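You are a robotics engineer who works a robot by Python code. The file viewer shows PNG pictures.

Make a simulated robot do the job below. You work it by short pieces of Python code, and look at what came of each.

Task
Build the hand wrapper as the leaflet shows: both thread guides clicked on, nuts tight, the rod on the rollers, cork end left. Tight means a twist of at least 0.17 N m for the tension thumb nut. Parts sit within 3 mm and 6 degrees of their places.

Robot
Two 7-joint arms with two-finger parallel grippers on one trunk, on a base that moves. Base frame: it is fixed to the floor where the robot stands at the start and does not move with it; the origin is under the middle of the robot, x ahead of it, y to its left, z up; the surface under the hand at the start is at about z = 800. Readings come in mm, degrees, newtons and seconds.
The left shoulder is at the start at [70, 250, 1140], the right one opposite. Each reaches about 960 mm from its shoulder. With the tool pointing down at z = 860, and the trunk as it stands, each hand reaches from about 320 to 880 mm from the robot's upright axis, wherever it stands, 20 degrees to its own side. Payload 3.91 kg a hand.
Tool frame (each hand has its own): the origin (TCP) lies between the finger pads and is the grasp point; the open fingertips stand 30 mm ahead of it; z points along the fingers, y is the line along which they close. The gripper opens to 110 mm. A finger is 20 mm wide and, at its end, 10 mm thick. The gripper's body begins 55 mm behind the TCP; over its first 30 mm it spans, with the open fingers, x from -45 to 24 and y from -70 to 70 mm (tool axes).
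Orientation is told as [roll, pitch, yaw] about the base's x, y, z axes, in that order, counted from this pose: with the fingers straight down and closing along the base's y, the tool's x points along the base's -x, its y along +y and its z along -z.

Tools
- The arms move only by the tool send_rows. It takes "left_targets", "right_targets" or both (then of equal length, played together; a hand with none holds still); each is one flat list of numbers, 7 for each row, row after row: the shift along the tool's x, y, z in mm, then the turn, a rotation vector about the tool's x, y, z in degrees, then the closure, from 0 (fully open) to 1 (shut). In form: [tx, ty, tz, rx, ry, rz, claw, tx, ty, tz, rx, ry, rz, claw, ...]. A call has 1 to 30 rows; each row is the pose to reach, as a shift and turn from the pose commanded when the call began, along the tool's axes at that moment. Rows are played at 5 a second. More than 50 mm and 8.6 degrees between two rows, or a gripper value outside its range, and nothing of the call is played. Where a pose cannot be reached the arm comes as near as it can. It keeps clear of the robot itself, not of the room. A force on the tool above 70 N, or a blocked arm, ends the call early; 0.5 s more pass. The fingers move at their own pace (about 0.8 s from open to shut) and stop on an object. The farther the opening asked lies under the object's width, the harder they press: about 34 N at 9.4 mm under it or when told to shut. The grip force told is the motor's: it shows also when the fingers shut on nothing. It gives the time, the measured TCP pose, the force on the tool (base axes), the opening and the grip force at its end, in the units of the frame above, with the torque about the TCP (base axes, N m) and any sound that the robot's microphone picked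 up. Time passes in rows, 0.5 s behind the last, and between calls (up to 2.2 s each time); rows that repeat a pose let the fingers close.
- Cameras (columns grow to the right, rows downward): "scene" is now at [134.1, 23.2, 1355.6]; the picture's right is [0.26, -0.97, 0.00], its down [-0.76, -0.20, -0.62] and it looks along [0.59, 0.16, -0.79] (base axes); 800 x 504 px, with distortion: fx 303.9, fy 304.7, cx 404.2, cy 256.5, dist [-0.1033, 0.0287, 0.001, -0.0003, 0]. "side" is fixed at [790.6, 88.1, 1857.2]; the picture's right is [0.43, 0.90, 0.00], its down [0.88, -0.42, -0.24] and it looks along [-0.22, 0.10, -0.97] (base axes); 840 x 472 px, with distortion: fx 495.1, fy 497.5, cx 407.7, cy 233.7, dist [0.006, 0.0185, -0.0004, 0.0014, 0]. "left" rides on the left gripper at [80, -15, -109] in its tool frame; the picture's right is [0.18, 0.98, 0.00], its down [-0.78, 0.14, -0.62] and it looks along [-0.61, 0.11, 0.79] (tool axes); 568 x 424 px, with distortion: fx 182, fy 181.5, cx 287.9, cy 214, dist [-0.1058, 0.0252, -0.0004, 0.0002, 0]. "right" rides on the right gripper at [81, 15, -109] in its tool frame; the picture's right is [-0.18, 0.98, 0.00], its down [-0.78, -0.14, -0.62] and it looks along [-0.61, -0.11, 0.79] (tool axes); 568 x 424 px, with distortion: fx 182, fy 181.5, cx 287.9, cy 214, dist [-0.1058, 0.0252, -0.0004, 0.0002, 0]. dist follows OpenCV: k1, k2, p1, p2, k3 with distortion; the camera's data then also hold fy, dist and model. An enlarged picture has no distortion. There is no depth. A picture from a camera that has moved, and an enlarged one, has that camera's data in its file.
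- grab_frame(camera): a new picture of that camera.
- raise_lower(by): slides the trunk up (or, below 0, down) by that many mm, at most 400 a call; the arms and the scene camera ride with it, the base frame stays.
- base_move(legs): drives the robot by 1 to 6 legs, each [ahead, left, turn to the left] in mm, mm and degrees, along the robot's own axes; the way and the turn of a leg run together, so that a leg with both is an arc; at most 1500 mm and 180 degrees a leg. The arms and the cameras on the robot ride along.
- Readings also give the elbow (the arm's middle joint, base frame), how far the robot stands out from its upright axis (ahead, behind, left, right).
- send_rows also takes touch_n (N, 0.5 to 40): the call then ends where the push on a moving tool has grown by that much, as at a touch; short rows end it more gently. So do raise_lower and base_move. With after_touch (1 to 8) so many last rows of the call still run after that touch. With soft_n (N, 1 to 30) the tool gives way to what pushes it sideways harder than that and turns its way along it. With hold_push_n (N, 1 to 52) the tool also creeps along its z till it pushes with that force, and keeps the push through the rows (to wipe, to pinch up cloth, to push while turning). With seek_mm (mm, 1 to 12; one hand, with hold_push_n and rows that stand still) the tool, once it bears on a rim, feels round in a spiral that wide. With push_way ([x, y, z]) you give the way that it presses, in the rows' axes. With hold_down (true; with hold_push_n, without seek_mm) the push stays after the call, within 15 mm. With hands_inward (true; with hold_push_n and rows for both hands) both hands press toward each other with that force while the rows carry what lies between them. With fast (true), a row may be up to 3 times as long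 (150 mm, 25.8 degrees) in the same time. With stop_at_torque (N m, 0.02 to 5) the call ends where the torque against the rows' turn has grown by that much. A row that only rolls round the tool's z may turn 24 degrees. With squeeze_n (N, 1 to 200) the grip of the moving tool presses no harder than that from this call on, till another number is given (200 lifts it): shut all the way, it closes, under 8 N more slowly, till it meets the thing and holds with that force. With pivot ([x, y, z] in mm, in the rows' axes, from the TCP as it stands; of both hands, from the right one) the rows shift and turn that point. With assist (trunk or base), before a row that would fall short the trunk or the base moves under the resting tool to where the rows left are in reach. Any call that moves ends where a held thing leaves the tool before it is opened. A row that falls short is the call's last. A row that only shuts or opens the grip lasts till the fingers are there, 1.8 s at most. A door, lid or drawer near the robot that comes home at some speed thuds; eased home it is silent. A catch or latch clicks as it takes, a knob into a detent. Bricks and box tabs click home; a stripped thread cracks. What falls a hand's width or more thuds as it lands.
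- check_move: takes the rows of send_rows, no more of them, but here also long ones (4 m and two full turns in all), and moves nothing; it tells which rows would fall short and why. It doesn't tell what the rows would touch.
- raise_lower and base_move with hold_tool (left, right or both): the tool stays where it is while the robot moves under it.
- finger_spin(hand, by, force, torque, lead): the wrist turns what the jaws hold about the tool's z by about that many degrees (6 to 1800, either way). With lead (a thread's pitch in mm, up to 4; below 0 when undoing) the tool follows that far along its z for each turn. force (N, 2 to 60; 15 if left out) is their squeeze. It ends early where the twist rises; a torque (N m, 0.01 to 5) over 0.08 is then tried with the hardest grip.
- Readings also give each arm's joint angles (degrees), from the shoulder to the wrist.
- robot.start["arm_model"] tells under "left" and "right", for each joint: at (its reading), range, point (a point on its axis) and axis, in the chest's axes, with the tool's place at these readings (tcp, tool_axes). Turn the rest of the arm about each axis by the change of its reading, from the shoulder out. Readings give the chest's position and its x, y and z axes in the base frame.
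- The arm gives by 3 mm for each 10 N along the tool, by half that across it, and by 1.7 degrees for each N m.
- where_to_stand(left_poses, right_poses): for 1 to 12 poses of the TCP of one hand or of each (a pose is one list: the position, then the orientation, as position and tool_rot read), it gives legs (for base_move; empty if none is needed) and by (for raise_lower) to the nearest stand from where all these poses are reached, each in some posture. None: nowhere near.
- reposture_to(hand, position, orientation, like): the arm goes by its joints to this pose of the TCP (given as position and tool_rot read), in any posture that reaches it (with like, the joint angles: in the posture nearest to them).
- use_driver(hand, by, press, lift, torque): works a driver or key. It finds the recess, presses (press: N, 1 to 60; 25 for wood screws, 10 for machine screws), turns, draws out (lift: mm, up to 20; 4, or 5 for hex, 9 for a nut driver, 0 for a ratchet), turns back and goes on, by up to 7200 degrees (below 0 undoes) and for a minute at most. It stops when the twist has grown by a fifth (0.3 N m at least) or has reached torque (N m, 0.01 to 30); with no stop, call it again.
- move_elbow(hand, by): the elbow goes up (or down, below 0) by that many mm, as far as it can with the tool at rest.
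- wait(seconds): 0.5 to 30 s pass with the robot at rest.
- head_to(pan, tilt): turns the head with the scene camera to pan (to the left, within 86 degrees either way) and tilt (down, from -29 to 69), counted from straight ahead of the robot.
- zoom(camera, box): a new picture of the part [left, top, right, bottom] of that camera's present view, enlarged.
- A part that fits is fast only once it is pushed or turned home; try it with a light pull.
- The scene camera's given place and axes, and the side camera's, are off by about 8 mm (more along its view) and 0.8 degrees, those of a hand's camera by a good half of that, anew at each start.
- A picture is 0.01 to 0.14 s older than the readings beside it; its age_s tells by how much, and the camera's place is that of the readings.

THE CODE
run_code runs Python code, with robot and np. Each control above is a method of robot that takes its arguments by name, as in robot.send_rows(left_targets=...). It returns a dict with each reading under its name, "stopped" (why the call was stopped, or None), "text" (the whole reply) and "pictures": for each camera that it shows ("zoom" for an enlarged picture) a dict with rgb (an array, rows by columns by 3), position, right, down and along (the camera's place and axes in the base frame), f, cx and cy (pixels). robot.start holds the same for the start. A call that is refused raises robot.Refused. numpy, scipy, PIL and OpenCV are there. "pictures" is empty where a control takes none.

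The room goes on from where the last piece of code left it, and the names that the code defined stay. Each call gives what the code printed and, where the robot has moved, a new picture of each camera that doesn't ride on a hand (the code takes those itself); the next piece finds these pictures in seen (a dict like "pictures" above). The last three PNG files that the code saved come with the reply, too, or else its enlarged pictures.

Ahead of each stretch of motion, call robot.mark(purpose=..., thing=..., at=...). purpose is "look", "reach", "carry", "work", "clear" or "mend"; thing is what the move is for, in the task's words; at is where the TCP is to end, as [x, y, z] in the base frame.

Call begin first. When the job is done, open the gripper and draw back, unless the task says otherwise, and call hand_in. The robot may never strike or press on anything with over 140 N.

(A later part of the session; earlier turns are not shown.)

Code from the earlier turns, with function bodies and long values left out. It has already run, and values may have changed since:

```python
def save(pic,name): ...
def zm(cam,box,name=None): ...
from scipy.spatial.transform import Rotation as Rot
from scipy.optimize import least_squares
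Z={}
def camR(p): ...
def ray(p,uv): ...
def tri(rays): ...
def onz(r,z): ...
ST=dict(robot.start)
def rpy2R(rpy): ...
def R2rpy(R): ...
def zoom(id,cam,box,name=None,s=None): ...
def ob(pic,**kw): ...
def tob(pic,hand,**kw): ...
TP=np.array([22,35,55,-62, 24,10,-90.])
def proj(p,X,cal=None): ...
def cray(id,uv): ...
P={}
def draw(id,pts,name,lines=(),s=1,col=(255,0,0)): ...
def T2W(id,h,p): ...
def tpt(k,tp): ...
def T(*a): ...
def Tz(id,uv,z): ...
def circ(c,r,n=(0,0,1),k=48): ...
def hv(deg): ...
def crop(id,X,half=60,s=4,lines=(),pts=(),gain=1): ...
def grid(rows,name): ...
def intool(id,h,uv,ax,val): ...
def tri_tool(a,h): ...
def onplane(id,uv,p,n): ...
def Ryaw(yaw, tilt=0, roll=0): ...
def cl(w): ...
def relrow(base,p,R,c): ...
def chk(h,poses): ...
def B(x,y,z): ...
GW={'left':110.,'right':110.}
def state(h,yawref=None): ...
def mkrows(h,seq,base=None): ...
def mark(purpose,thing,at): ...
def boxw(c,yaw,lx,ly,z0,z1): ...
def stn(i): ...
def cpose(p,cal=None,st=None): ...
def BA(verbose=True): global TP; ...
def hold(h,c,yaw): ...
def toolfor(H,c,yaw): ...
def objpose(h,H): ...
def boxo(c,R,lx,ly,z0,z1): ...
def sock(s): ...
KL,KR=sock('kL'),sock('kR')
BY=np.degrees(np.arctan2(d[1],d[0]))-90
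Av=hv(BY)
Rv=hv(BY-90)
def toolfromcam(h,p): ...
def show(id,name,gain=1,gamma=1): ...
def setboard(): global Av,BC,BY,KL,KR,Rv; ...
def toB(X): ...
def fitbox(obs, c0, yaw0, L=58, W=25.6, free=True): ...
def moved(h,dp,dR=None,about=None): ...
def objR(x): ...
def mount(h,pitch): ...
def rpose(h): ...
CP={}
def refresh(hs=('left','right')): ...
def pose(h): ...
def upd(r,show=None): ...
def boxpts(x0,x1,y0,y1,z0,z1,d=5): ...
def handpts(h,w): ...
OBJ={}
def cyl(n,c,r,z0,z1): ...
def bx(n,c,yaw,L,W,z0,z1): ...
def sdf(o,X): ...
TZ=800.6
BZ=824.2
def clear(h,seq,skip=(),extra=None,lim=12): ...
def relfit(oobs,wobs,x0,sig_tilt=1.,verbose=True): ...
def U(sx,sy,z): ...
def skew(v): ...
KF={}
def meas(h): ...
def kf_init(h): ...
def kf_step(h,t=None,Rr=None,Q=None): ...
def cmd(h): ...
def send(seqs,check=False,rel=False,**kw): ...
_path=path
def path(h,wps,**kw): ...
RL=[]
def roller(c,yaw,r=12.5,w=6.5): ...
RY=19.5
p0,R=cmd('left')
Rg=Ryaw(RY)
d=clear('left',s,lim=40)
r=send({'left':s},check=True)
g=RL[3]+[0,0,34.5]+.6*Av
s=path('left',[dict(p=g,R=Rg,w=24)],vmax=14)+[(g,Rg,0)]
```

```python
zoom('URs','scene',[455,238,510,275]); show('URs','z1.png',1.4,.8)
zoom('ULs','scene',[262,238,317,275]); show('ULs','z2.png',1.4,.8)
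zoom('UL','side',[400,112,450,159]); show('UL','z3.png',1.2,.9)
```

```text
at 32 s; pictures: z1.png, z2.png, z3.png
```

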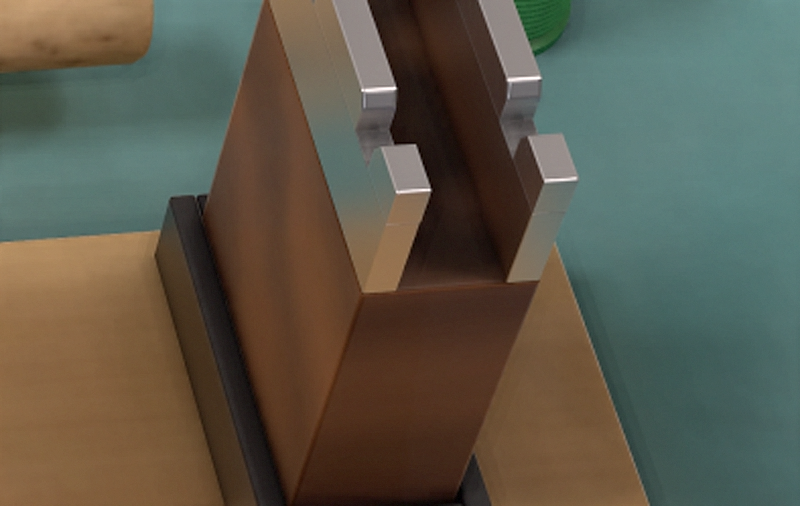

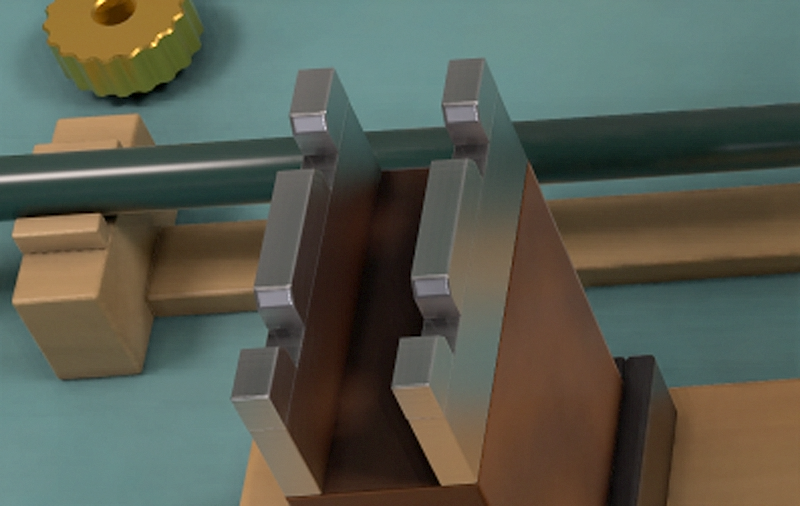

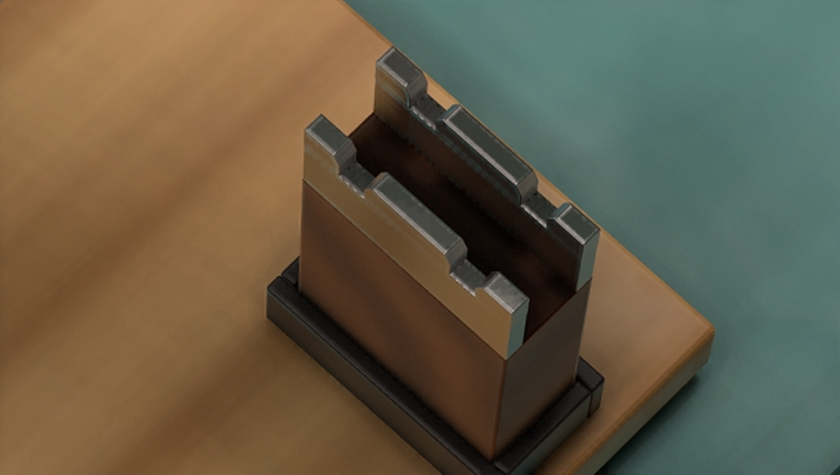

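```python
xR=fitbox([('URs',(-1,1,91),(396,194)),('URs',(-1,-1,91),(579,179)),('URs',(-1,1,67.5),(363,293)),('URs',(-1,-1,67.5),(539,281)),('UR',(-1,1,91),(292,37)),('UR',(-1,-1,91),(192,133)),('UR',(1,-1,91),(400,342)),('UR',(1,1,91),(499,244)),('UR',(1,1,67.5),(523,263)),('UR',(1,-1,67.5),(426,361))],KR-[0,0,13],BY,free=False)
xL=fitbox([('ULs',(-1,1,91),(231,400)),('ULs',(-1,-1,91),(430,385)),('ULs',(1,1,91),(296,70)),('ULs',(1,-1,91),(484,58)),('ULs',(-1,-1,67.5),(477,484)),('UL',(-1,1,91),(392,45)),('UL',(-1,-1,91),(303,131)),('UL',(1,-1,91),(511,314)),('UL',(1,1,91),(601,229)),('UL',(1,-1,67.5),(506,359)),('UL',(-1,-1,67.5),(302,179))],KL-[0,0,13],BY,free=False)
def UP(x,q): return x[:3]+objR(x)@np.array(q,float)
print([ (Tz('UR',uv,xR[2]+91)-xR[:3])@Av for uv in[(313,73),(347,113),(423,185),(461,223)]])
print('plate thickness',(Tz('UR',(292,37),xR[2]+91)-Tz('UR',(275,53),xR[2]+91))@Rv)
del OBJ['r3']
slot=UP(xR,(15.5,0,91)); p=slot+[0,0,14+4+35.2]; R=Ryaw(xR[3]); p0,Rn=cmd('left')
s=path('left',[dict(p=p0+[0,0,20],R=Rn,v=25),dict(p=p0+[0,0,75],r=50),dict(p=B(-30,170,1000),r=100),dict(p=p+[0,0,35],R=R,r=35),dict(p=p,v=30)])
ROLLPTS=boxpts(-14,14,-7,7,21,49,3.5)
d=clear('left',s,extra=ROLLPTS,lim=40,skip=['tray']); r=send({'left':s},check=True)
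if d>2 and 'every row' in r['text']:
    mark('carry','first roller',p); send({'left':s})
    zoom('h11','left',[238,140,348,228]); show('h11','z1.png',1.6,.7)
    zoom('h11s','scene',[455,212,525,262]); show('h11s','z2.png',1.6,.7)
    zoom('h11d','side',[265,238,325,290]); show('h11d','z3.png',1.6,.7)
```

```text
fit [189.47  45.59 826.26] yaw-BY 0.28 tilt [-0. -0.] res [ 1. -2. -1. -1. -1.  2. -2.  0. -3.  0. -1. -0.  0. -0.  0.  1. -0.  2.  1. -1. -0. -0.]
  fit [-189.8    45.35  826.02] yaw-BY 0.09 tilt [0. 0.] res [ 1. -0. -2.  0.  2. -0. -2. -1.  1.  1. -2.  1.  0. -2.  1. -0. -2. -0.  0.  2.  0.  1.  0.  0.]
[np.float64(-20.688940900597597), np.float64(-10.330355215903637), np.float64(10.236412087632324), np.float64(20.746998641808464)]
plate thickness -4.37408075692968
16 rows; near: {'leaflet': (24.2, 0), 'table': (11.5, 0), 'w3': (20.6, 1), 'U2': (3.8, 15), 'r2': (22.9, 0)}
16 rows: every row is in reach
left cam-p [560.49 -36.35 970.4 ] [ 0.17  0.03 21.02] read [559.9, -36.7, 968.9] [0.0, 0.0, 21.3] F [-0.1, -0.5, -1.0] T [-0.04, 0.02, 0.01] w 12.9 gf 33.6 j [85.7, 12.9, -80.9, 92.2, 85.9, -98.3, 99.8]
  t 36.7 stopped None {}
  kf left innov [ 0.28  0.33 -0.51] [0.14 0.01 0.16] cmd [560.08 -36.78 970.21] [ 0.04 -0.01 21.01]
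at 37 s; pictures: scene, side, z1.png, z2.png, z3.png
```

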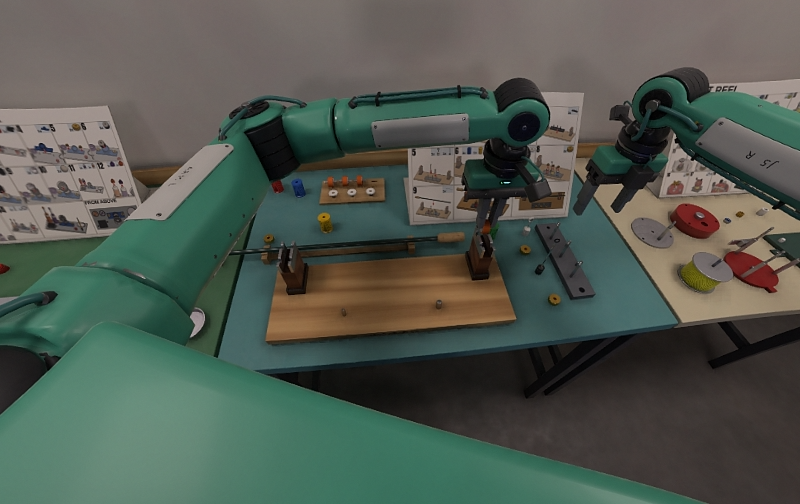

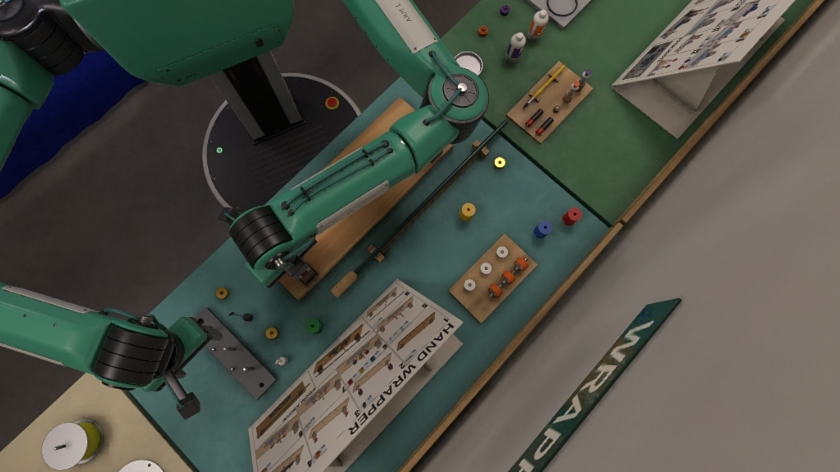

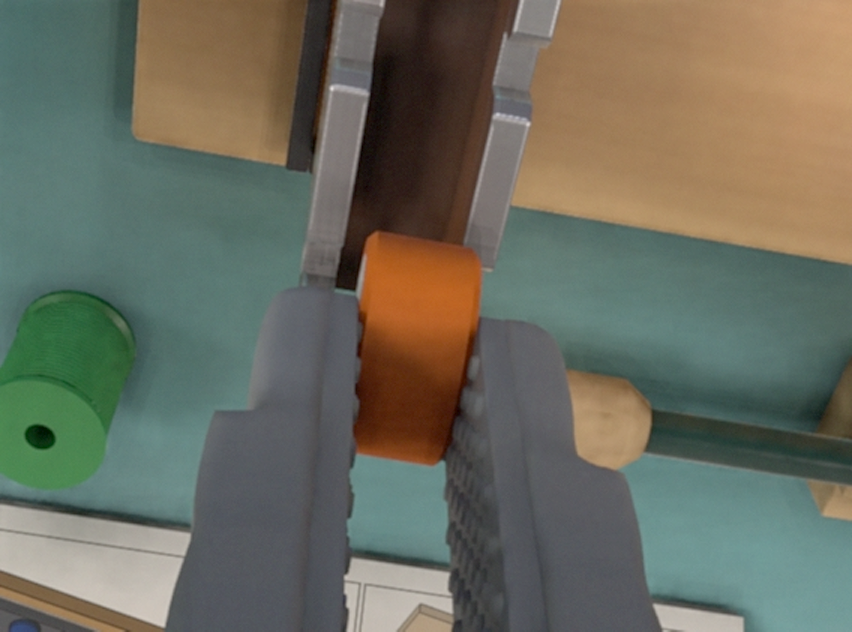

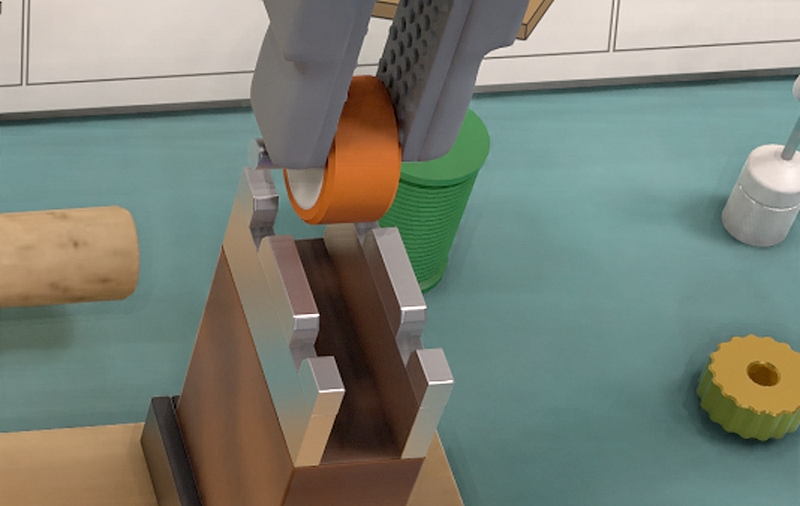

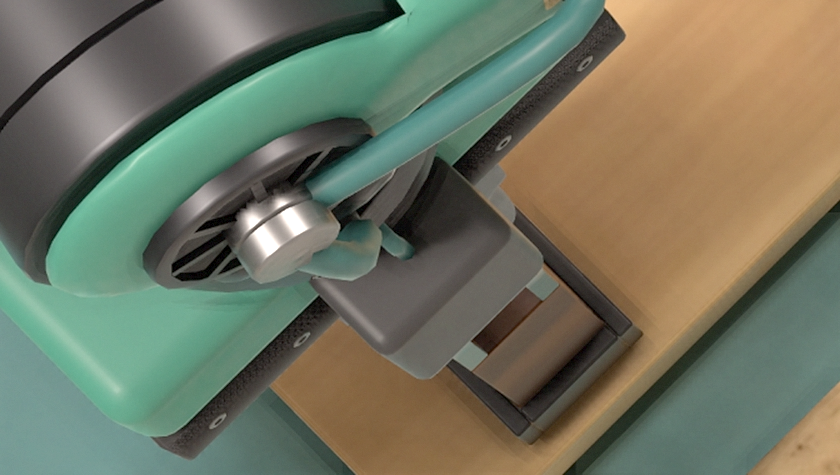

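```python
def locate(h,tobs,wobs,verbose=True):
    """true tool pose now, from tool points (pic, local, uv) in fixed cameras and world points (pic, X, uv) in any camera"""
    t0,R0_=pose(h); keys=sorted({stn(o[0]) for o in tobs+wobs if Z[o[0]]['cam']!=h})
    def res(x):
        dR=Rot.from_rotvec(np.radians(x[3:6])).as_matrix(); t=t0+x[:3]; sh={k:x[6+3*j:9+3*j] for j,k in enumerate(keys)}; o=[]
        for i,q,uv in tobs: o+=list((proj(Z[i],t+dR@R0_@np.array(q,float)-sh[stn(i)])-uv)/2)
        for i,X,uv in wobs:
            X=np.array(X,float)
            o+=list((proj(Z[i],t0+dR.T@(X-t) if Z[i]['cam']==h else X-sh[stn(i)])-uv)/1.5)
        return np.r_[o,x[:3]/1.3,x[3:6]/.15,x[6:]/.4]
    s=least_squares(res,np.zeros(6+3*len(keys))); sd=np.sqrt(np.diag(np.linalg.pinv(s.jac.T@s.jac)))
    t=t0+s.x[:3]; R=Rot.from_rotvec(np.radians(s.x[3:6])).as_matrix()@R0_
    if verbose: print('true tool',toB(t),'delta',s.x[:6],'sd',sd[:3],'res',s.fun[:2*(len(tobs)+len(wobs))].round(0))
    return t,R
SC={k:np.array(tpt(k,TP)) for k in('m2','m1','p1','p2','bm2','bm1','bp1','bp2')}
t,R=locate('left',[('h11d',SC['bp2'],(585,64)),('h11d',SC['bp1'],(503,143)),('h11d',SC['bm1'],(301,339)),('h11d',SC['bm2'],(219,421))],
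 [('h11',UP(xR,(-10.3,-12.8,91)),(331,86)),('h11',UP(xR,(-10.3,12.8,91)),(531,117)),('h11',UP(xR,(-20.7,12.8,91)),(553,37)),('h11',P['green'],(40,436)),
  ('h11d',UP(xR,(29,1*12.8,67.5)),(559,284)),('h11d',UP(xR,(29,-12.8,67.5)),(473,372)),('h11s',UP(xR,(-29,12.8,91)),(316,392)),('h11s',UP(xR,(-29,-12.8,91)),(454,380))])
tt,RR=Z['h10']['tool']['left']; HR=(RL[3]-tt)@RR; print(HR); HR[1]=0
c=t+R@HR; print('roller',toB(c),'slot',toB(slot))
draw('h11s',[],'z1.png',roller(c,BY,14,7)); c2=pose('left')[0]+pose('left')[1]@HR; draw('h11',[],'z2.png',roller(c2,BY,14,7))
```

```text
true tool [188.62  61.22 970.26] delta [-0.71  0.34 -0.14 -0.15 -0.08 -0.02] sd [0.13 0.13 0.51] res [-1.  0. -1.  0.  1.  0. -0. -0. -0. -1.  0.  2. -1. -1. -0.  0.  0.  0. -0. -1.  2. -0. -1.  1.]
[ 0.55  0.26 35.31]
roller [188.62  60.67 934.95] slot [189.39  61.09 917.26]
at 37 s; pictures: z1.png, z2.png
```

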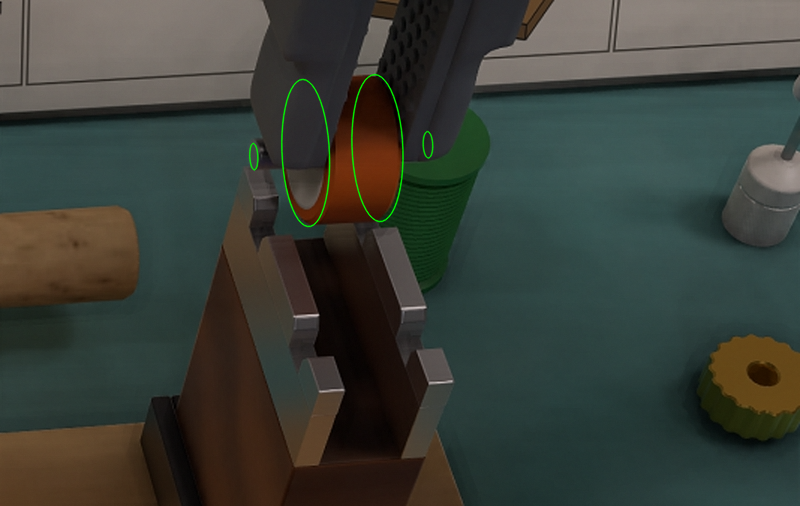

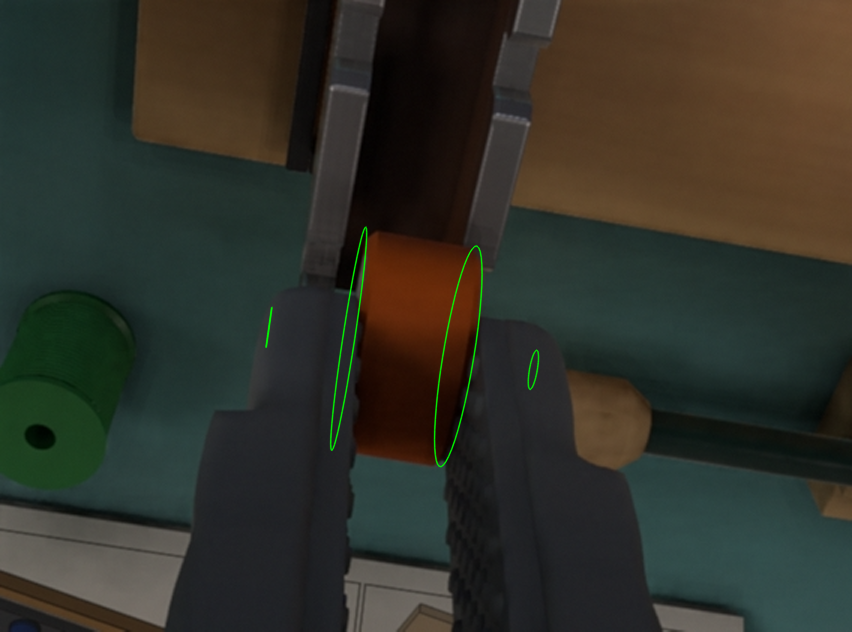

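```python
def lower(h,dxy,dzs,dR=None,about=None,w=0,**kw):
    p,R=moved(h,[dxy[0],dxy[1],0],dR,about); z0=pose(h)[0][2]
    r=send({h:[(p+[0,0,-dz],R,w) for dz in dzs]},rel=True,**kw); print('  went down',round(z0-pose(h)[0][2],1)); return r
mark('carry','first roller',pose('left')[0]-[0,0,22])
lower('left',slot-c,(1.5,5,9.5,14,17.5,20,21.5,23,24),touch_n=3)
zoom('h12s','scene',[455,212,525,262]); show('h12s','z1.png',1.6,.7)
zoom('h12','left',[238,140,348,228]); show('h12','z2.png',1.6,.7)
```

```text
left cam-p [562.23 -37.23 950.41] [ 0.19  0.03 21.08] read [559.2, -37.0, 951.0] [0.0, 0.0, 21.3] F [0.5, 0.2, -0.2] T [-0.03, -0.02, 0.02] w 12.9 gf 34.3 j [84.1, 12.8, -81.9, 92.2, 84.3, -97.1, 99.7]
  t 38.8 stopped stopped in row 8 (left hand): the force on the tool changed by as much as was asked; the commanded pose now lies on the row's line, as far along as the tool got {}
  kf left innov [-0.15  0.25  3.55] [0.1  0.08 0.14] cmd [560.78 -37.35 950.73] [ 0.06 -0.   21.02]
  went down 20.0
at 39 s; pictures: scene, side, z1.png, z2.png
```

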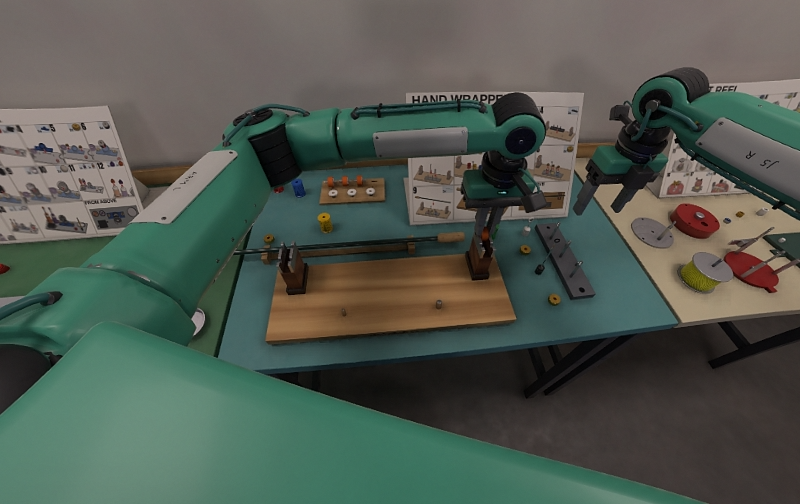

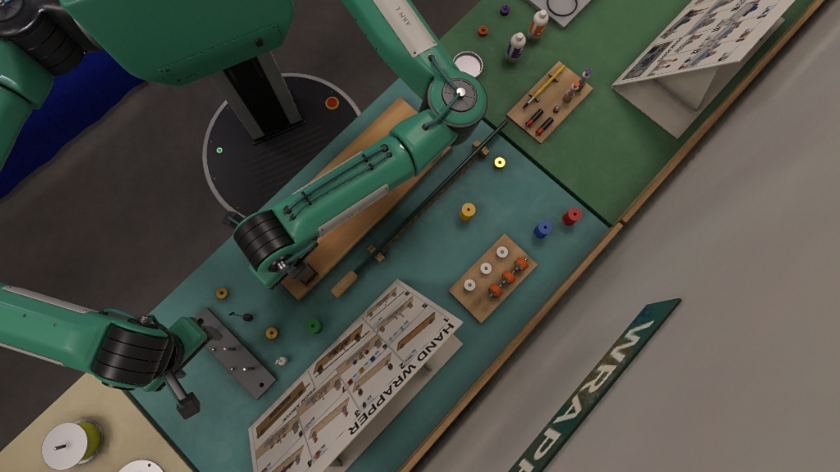

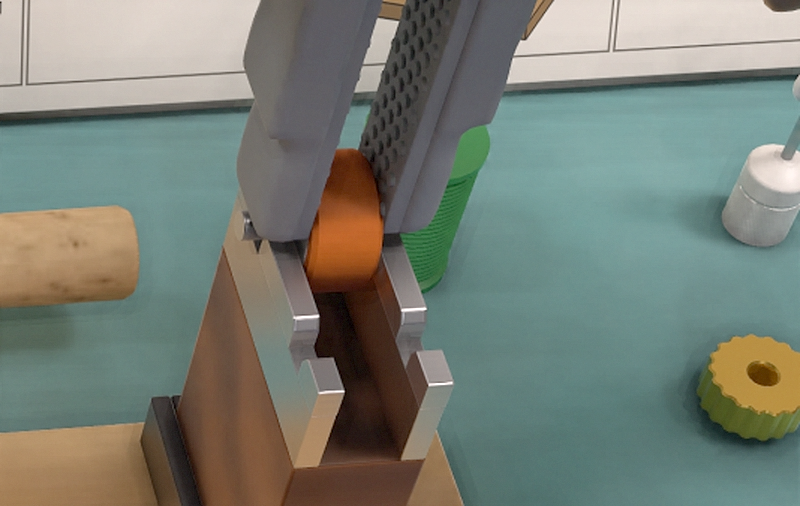

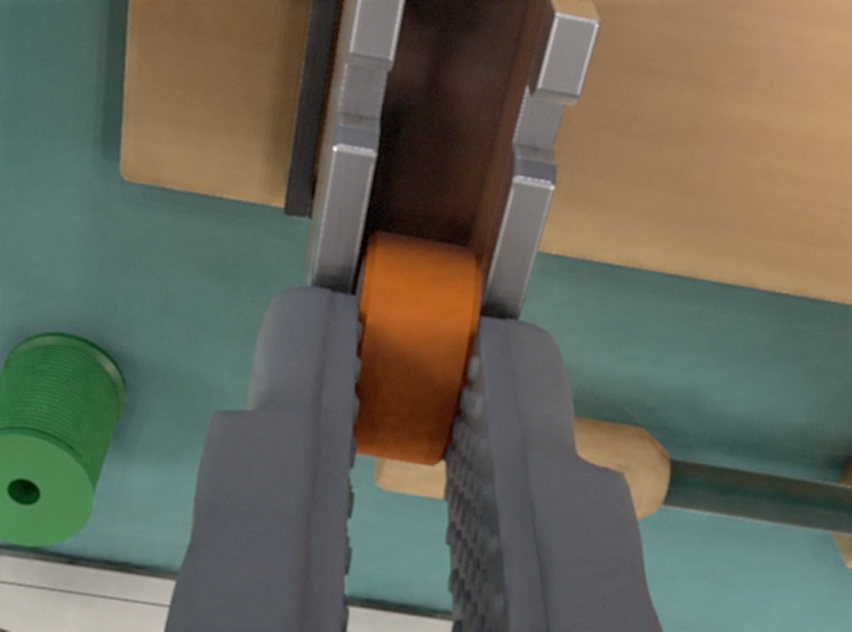

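```python
def fetch_roller(k,name,via):
    p0,R=cmd('left'); g=RL[k]+[0,0,34.2]+.6*Av; Rg=Ryaw(RY); GW['left']=26
    s=[(p0,R,26)]+path('left',[dict(p=p0+[0,0,15],R=R,v=20),dict(p=p0+[0,0,45],r=30),dict(p=via,R=Rg,w=28,r=100),dict(p=g+[0,0,85],r=55),dict(p=g+[0,0,22],v=30),dict(p=g,w=26,v=18)])+[(g,Rg,0)]
    d=clear('left',s[:-1],lim=30); r=send({'left':s},check=True)
    if d>1 and 'every row' in r['text']:
        mark('reach',name,g); send({'left':s})
        zoom('hr','left',[238,160,328,228]); draw('hr',[],'z1.png',roller(RL[k],RY,14,7))
fetch_roller(2,'second roller',B(-40,170,985))
zoom('t1','scene',[455,222,525,272]); draw('t1',[],'z2.png',roller(UP(xR,(15.5,0,86.6)),BY,14,7))
zoom('t2','side',[275,243,325,290]); draw('t2',[],'z3.png',roller(UP(xR,(15.5,0,86.6)),BY,14,7))
```

```text
18 rows; near: {'table': (26.6, 17), 'w2': (25.3, 17), 'w3': (25.8, 17), 'U2': (2.9, 0), 'r1': (9.8, 16), 'r2': (6.0, 17), 'tray': (18.2, 17)}
19 rows: every row is in reach
left cam-p [759.08 304.23 859.15] [ 0.05  0.05 19.47] read [755.8, 305.4, 856.8] [0.1, 0.1, 19.4] F [0.8, 0.0, 0.3] T [0.02, 0.0, 0.0] w 12.9 gf 34.4 j [78.4, 32.7, -80.8, 59.2, 80.1, -87.3, 45.4]
  t 44.1 stopped None {}
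  kf left innov [-1.04 -0.22  0.68] [ 0.01  0.09 -0.06] cmd [758.1  305.02 857.57] [ 0.02  0.01 19.51]
at 44 s; pictures: scene, side, z1.png, z2.png, z3.png
```

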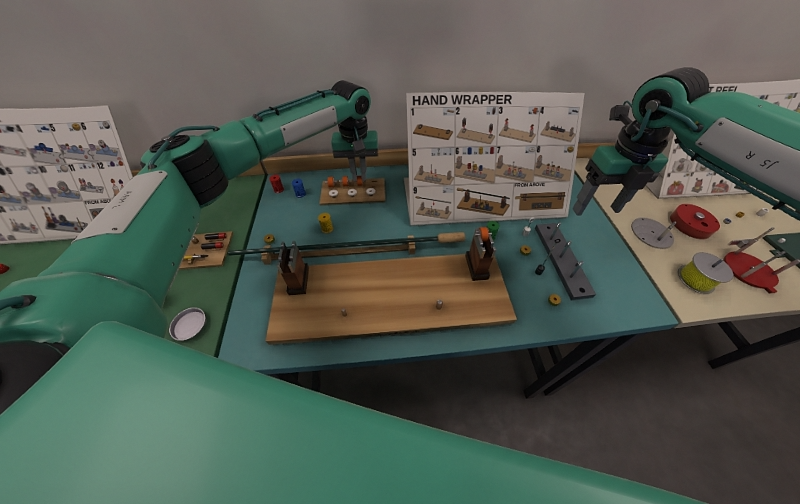

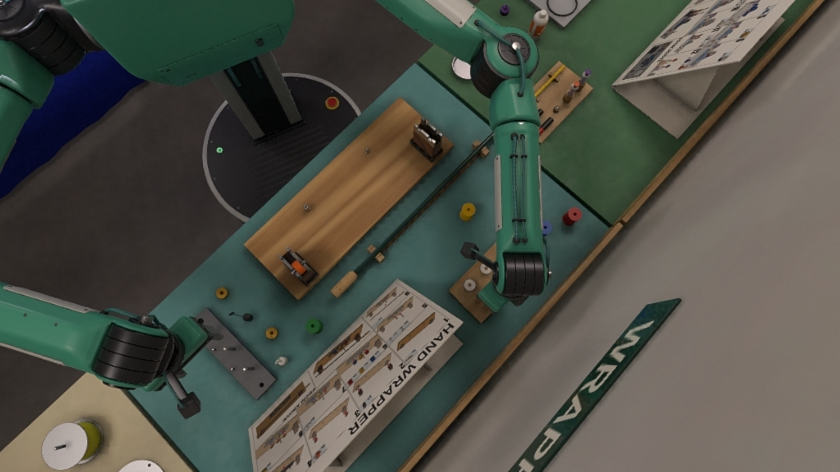

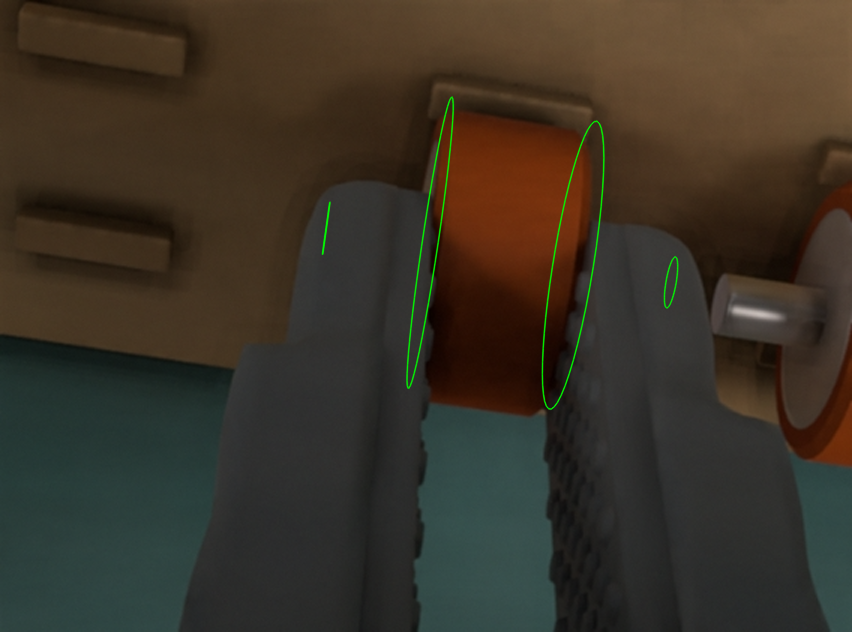

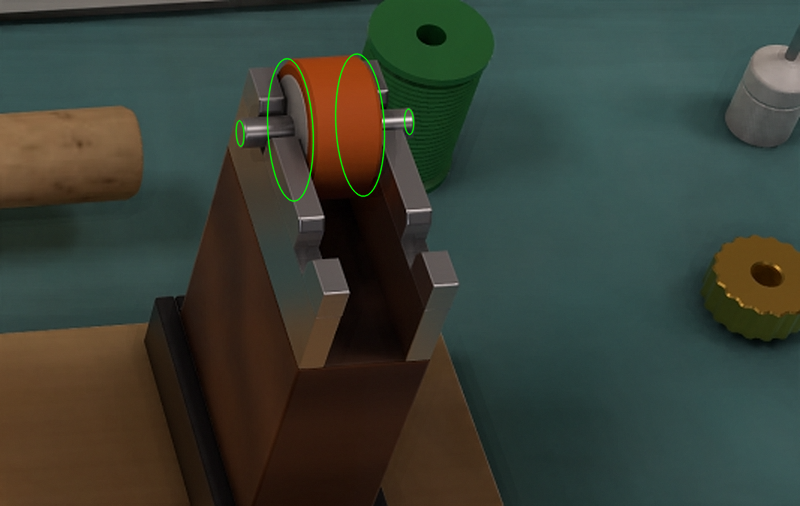

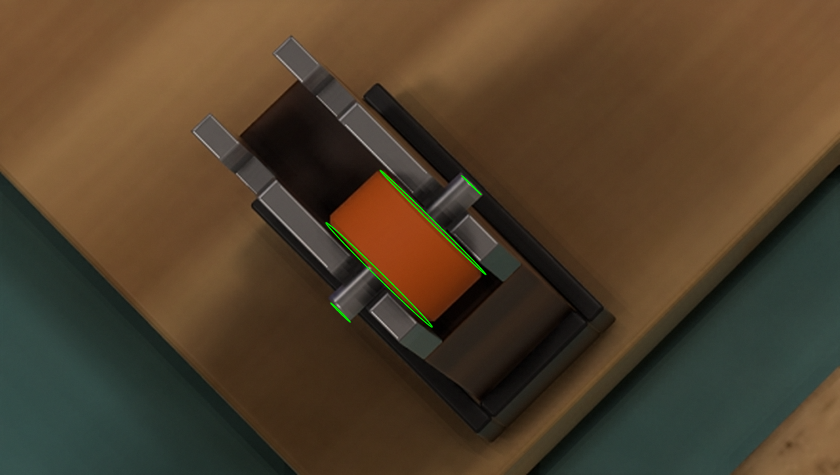

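```python
def carry_roller(k,x,sgn,name,via,off):
    global slot
    OBJ.pop('r%d'%k,None)
    slot=UP(x,(15.5*sgn,0,91)); p=slot+[0,0,14+4+35.2]+off; R=Ryaw(x[3]); p0,Rn=cmd('left')
    s=path('left',[dict(p=p0+[0,0,20],R=Rn,v=25),dict(p=p0+[0,0,75],r=50),dict(p=via,r=100),dict(p=p+[0,0,40],R=R,r=30),dict(p=p,v=30)])
    d=clear('left',s,extra=ROLLPTS,lim=30,skip=['tray']); r=send({'left':s},check=True)
    if d>1 and 'every row' in r['text']:
        mark('carry',name,p); send({'left':s})
def upr(x): 
    L=[]
    for sy in(12.8,8.4,-8.4,-12.8):
        for a,b in((-29,-20.7),(-10.3,10.3),(20.7,29)): L.append([UP(x,(a,sy,91)),UP(x,(b,sy,91))])
    for a in(-29,-20.7,-10.3,10.3,20.7,29):
        for sy in(1,-1): L.append([UP(x,(a,12.8*sy,91)),UP(x,(a,8.4*sy,91))])
    return L
bx('rRf',UP(xR,(15.5,0,0)),BY,26,14,900,927)
carry_roller(2,xR,-1,'second roller',B(-40,170,1000),.8*Rv+.4*Av)
t,R=pose('left'); c=t+R@HR; print(toB(c),toB(slot))
zoom('h13','left',[238,140,348,228]); draw('h13',[],'z1.png',upr(xR)+roller(c,BY,14,7))
zoom('h13s','scene',[455,218,525,268]); draw('h13s',[],'z2.png',upr(xR)+roller(c,BY,14,7))
zoom('h13d','side',[258,230,318,282]); draw('h13d',[t+R@SC[k] for k in('bm2','bm1','bp1','bp2')],'z3.png',upr(xR))
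```

```text
17 rows; near: {'table': (11.7, 0), 'w2': (22.9, 1), 'w3': (27.6, 0), 'U2': (3.8, 16), 'r1': (22.8, 0), 'rRf': (3.6, 16)}
17 rows: every row is in reach
left cam-p [531.88 -47.27 967.54] [ 0.34  0.11 20.97] read [530.6, -47.9, 968.6] [0.4, 0.0, 21.0] F [-0.6, -0.4, -1.1] T [-0.04, 0.02, -0.01] w 12.9 gf 34.4 j [85.9, 12.0, -81.2, 96.1, 86.7, -98.6, 104.4]
  t 48.7 stopped None {}
  kf left innov [-0.32  0.96 -2.06] [0.39 0.15 0.01] cmd [531.55 -48.34 969.63] [ 0.07 -0.01 20.97]
[189.08  30.52 932.23] [189.55  30.09 917.26]
at 49 s; pictures: scene, side, z1.png, z2.png, z3.png
```

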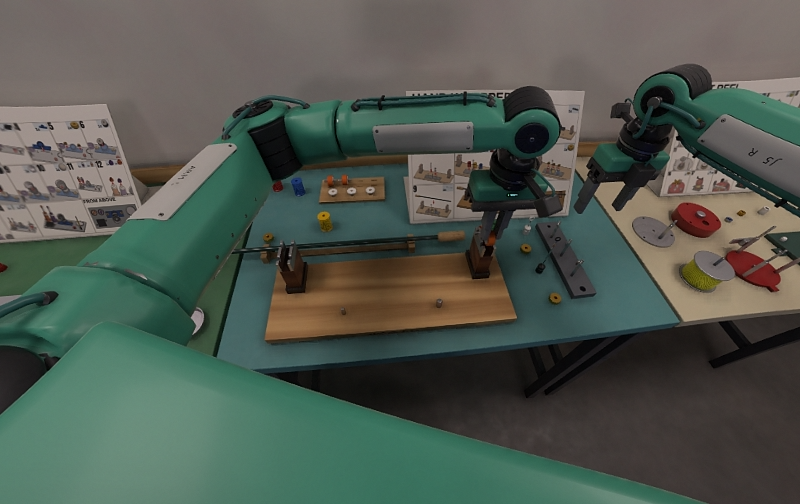

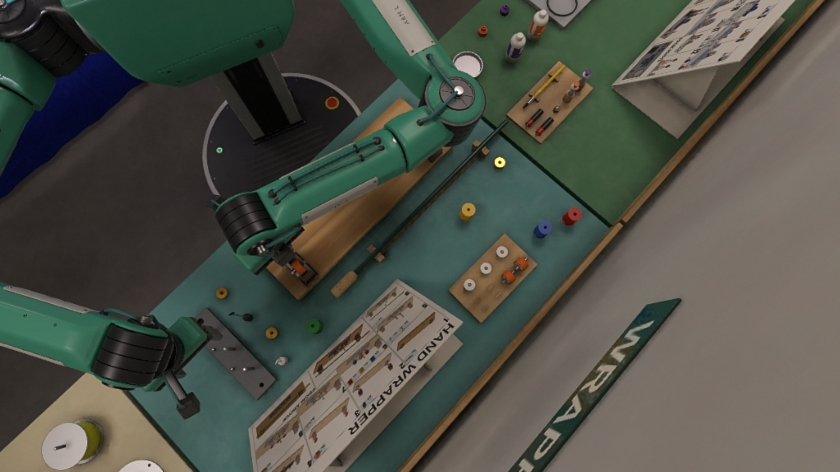

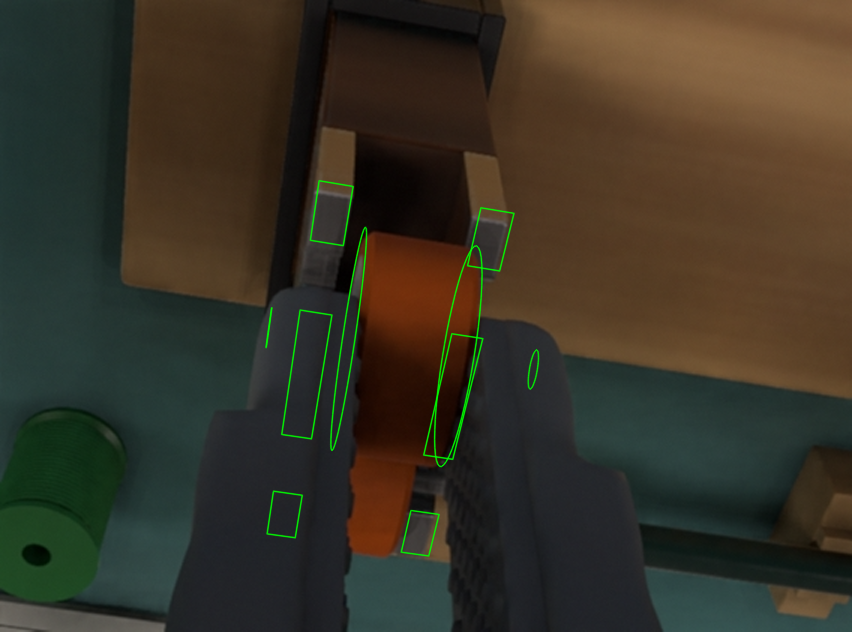

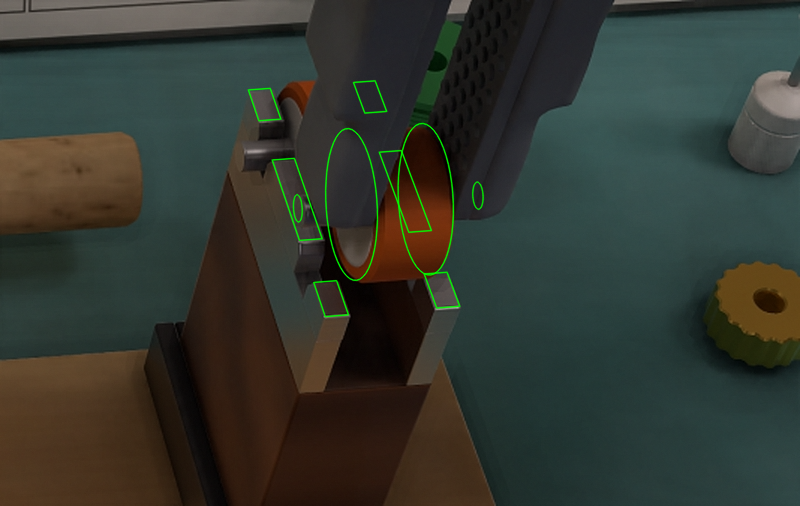

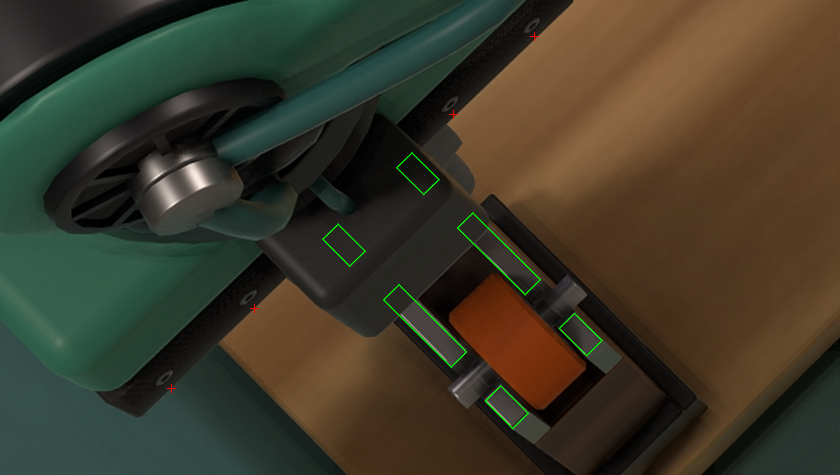

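```python
t,R=locate('left',[('h13d',SC['bp2'],(532,24)),('h13d',SC['bp1'],(450,104)),('h13d',SC['bm1'],(248,298)),('h13d',SC['bm2'],(165,377)),('h13s',HR+[0,17,0],(300,211))],
 [('h13',UP(xR,(-29,-12.8,91)),(316,190)),('h13',UP(xR,(-29,12.8,91)),(508,220)),('h13',UP(xR,(-29,-12.8,67.5)),(323,127)),('h13',UP(xR,(-29,12.8,67.5)),(497,155)),('h13',P['green'],(36,554)),('h13',P['kR_nl'],(506,13)),
  ('h13d',UP(xR,(29,12.8,91)),(602,339)),('h13d',UP(xR,(29,-12.8,91)),(514,428)),('h13s',UP(xR,(-29,12.8,91)),(324,316)),('h13s',UP(xR,(-29,-12.8,91)),(459,306))])
c=t+R@HR; print('roller',toB(c),'slot',toB(slot))
draw('h13s',[],'z1.png',roller(c,BY,14,7))
```

```text
true tool [188.96  29.46 968.33] delta [-1.69 -0.29  0.79 -0.02 -0.11 -0.09] sd [0.13 0.12 0.36] res [-1.  1. -1.  0.  0. -0.  0.  0. -1.  0. -1. -0. -0.  1. -0. -2. -1. -1. -0.  0.  1.  2.  1. -0. -0. -1.  0.  0.  0. -0.]
roller [188.79  28.9  933.02] slot [189.55  30.09 917.26]
at 49 s; pictures: z1.png
```

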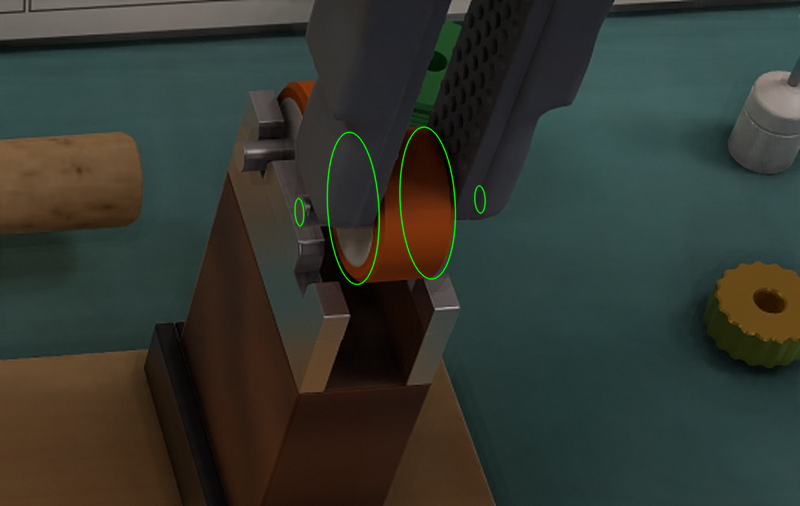

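```python
mark('carry','second roller',pose('left')[0]-[0,0,19])
lower('left',(slot-c)*.85,(1.5,5,9.5,13.5,16.5,18.5,20,21.5,22.5),touch_n=3)
zoom('h14s','scene',[455,218,525,268]); draw('h14s',[],'z1.png',roller(UP(xR,(-15.5,0,86.6)),BY,14,7))
```

```text
left cam-p [534.44 -49.66 948.11] [ 0.4   0.   20.82] read [531.2, -49.4, 947.0] [0.4, 0.0, 21.0] F [0.2, 0.3, 0.2] T [-0.01, 0.01, 0.0] w 12.9 gf 33.6 j [84.3, 12.0, -82.3, 95.8, 85.0, -97.3, 104.0]
  t 50.8 stopped None {}
  kf left innov [-0.01 -0.91  0.35] [ 0.32  0.12 -0.06] cmd [532.81 -48.82 947.2 ] [ 0.11 -0.01 20.97]
  went down 19.4
at 51 s; pictures: scene, side, z1.png
```

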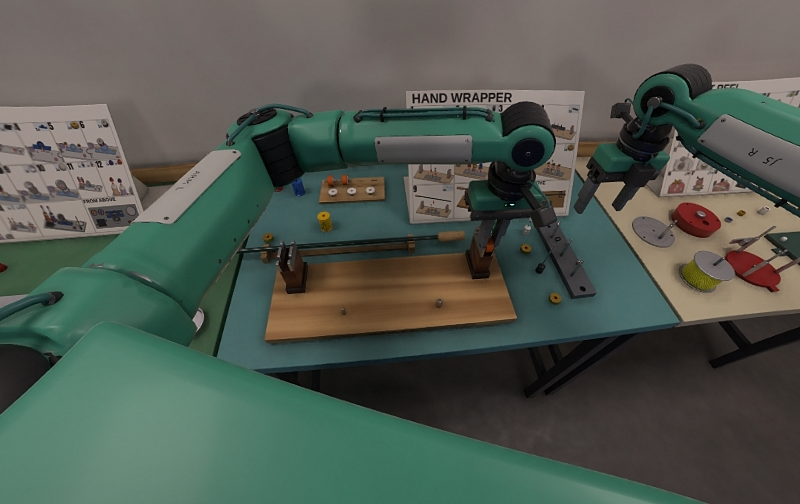

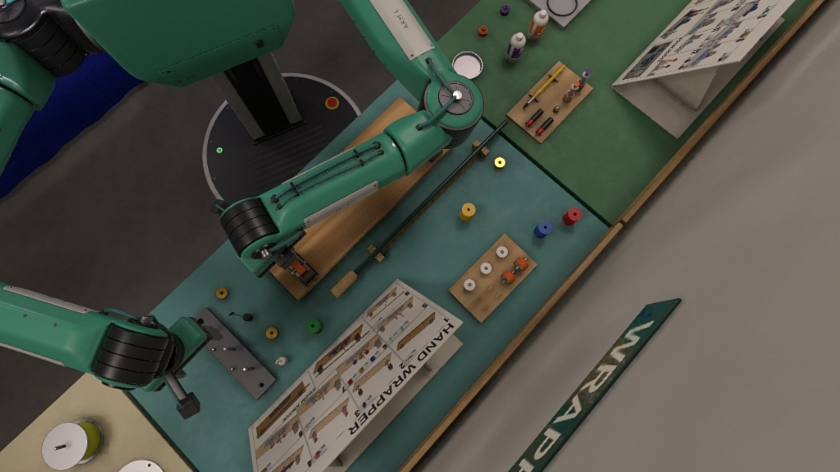

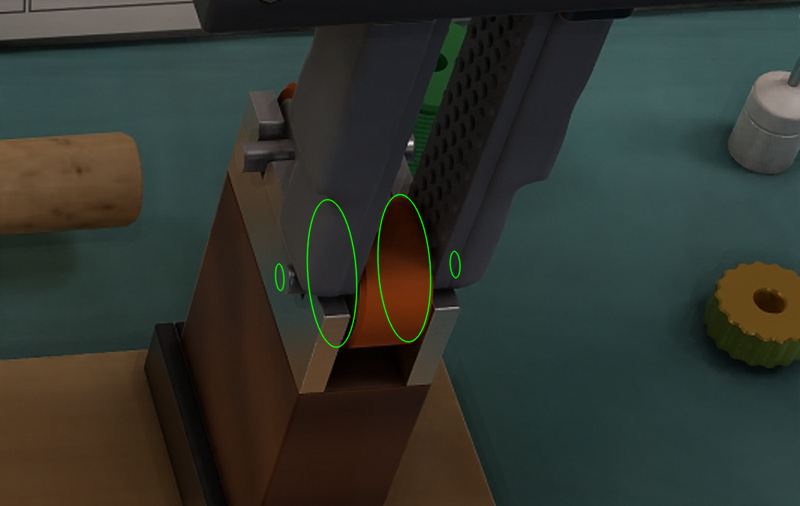

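```python
fetch_roller(1,'third roller',B(-70,170,990))
bx('rRn',UP(xR,(-15.5,0,0)),BY,26,14,900,927)
zoom('t1','scene',[455,222,525,272]); draw('t1',[],'z2.png',roller(UP(xR,(-15.5,0,86.6)),BY,14,7))
zoom('t2','side',[275,243,325,290]); draw('t2',[],'z3.png',roller(UP(xR,(-15.5,0,86.6)),BY,14,7))
```

```text
19 rows; near: {'table': (26.6, 18), 'w1': (25.7, 18), 'w2': (25.3, 18), 'U2': (-0.5, 0), 'r0': (10.1, 17), 'r1': (6.0, 18), 'tray': (18.2, 18), 'rRf': (7.1, 0)}
20 rows: every row is in reach
at 51 s; pictures: scene, side, z2.png, z3.png
```

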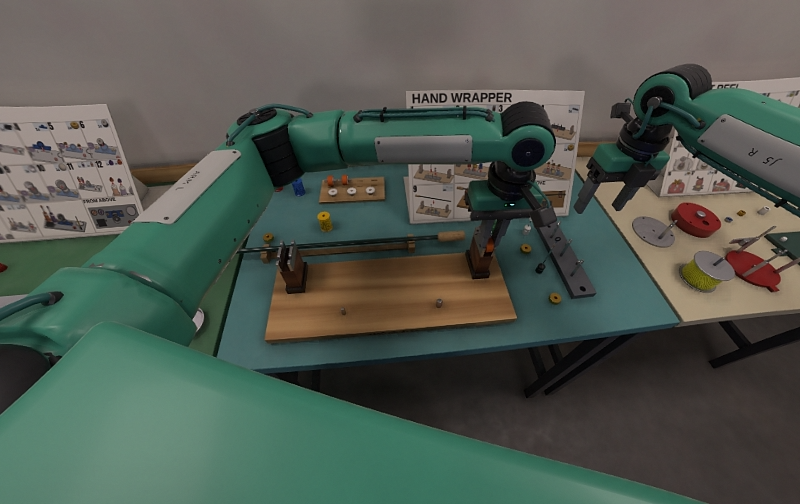

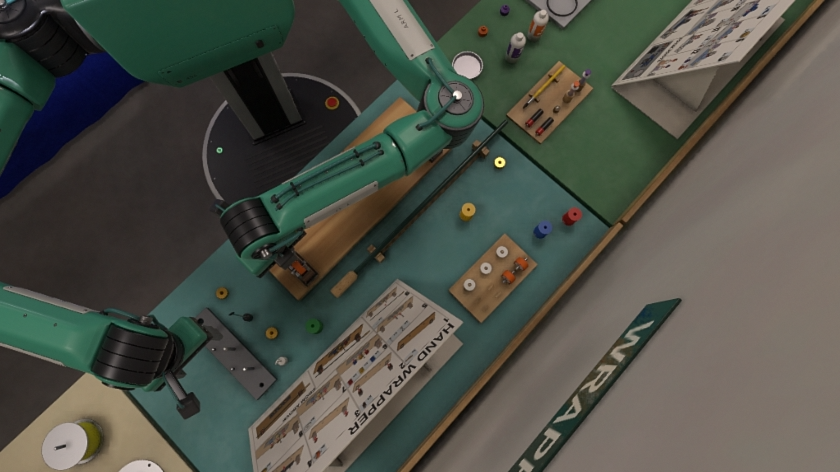

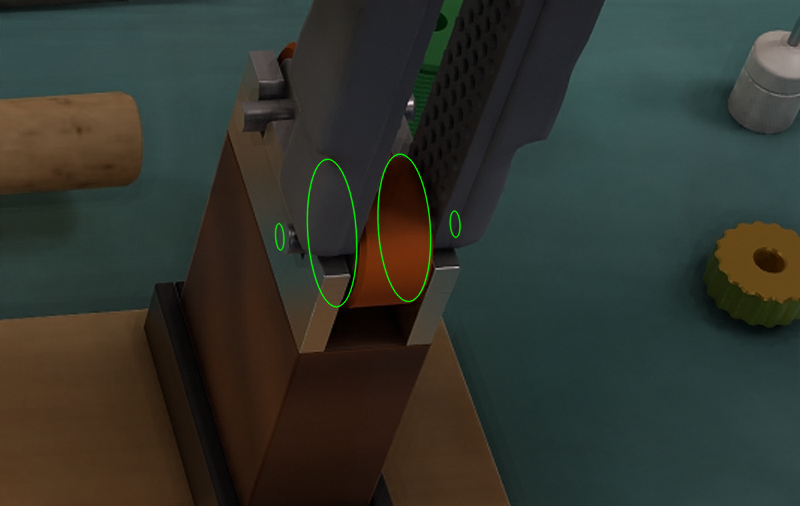

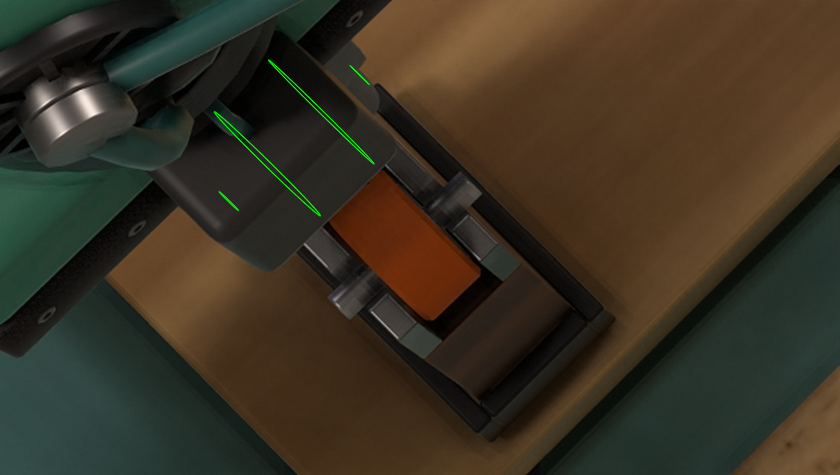

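```python
def fetch_roller(k,name,via,skip=()):
    p0,R=cmd('left'); g=RL[k]+[0,0,34.2]+.6*Av; Rg=Ryaw(RY); GW['left']=26
    s=[(p0,R,26)]+path('left',[dict(p=p0+[0,0,15],R=R,v=20),dict(p=p0+[0,0,45],r=30),dict(p=via,R=Rg,w=28,r=100),dict(p=g+[0,0,85],r=55),dict(p=g+[0,0,22],v=30),dict(p=g,w=26,v=18)])+[(g,Rg,0)]
    d=clear('left',s[:-1],lim=30,skip=skip)
    if d>-1.5:
        mark('reach',name,g); send({'left':s})
        zoom('hr','left',[238,160,328,228]); draw('hr',[],'z1.png',roller(RL[k],RY,14,7))
fetch_roller(1,'third roller',B(-70,170,990),['rRn'])
zoom('t1','scene',[455,222,525,272]); draw('t1',[],'z2.png',roller(UP(xR,(-15.5,0,86.6)),BY,14,7))
zoom('t2','side',[275,243,325,290]); draw('t2',[],'z3.png',roller(UP(xR,(-15.5,0,86.6)),BY,14,7))
```

```text
19 rows; near: {'table': (26.6, 18), 'w1': (25.7, 18), 'w2': (25.3, 18), 'U2': (-0.5, 0), 'r0': (10.1, 17), 'r1': (6.0, 18), 'tray': (18.2, 18), 'rRf': (7.1, 0)}
left cam-p [746.84 343.99 857.85] [ 0.16 -0.22 19.55] read [744.5, 343.1, 856.4] [0.1, -0.1, 19.6] F [0.4, 0.8, 0.2] T [0.05, -0.04, -0.02] w 12.9 gf 34.1 j [78.7, 37.3, -81.0, 62.0, 80.9, -87.4, 43.8]
  t 56.2 stopped None {}
  kf left innov [ 0.61  0.82 -0.13] [ 0.09 -0.04  0.11] cmd [745.08 342.73 857.21] [ 0.01 -0.01 19.5 ]
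at 56 s; pictures: scene, side, z1.png, z2.png, z3.png
```

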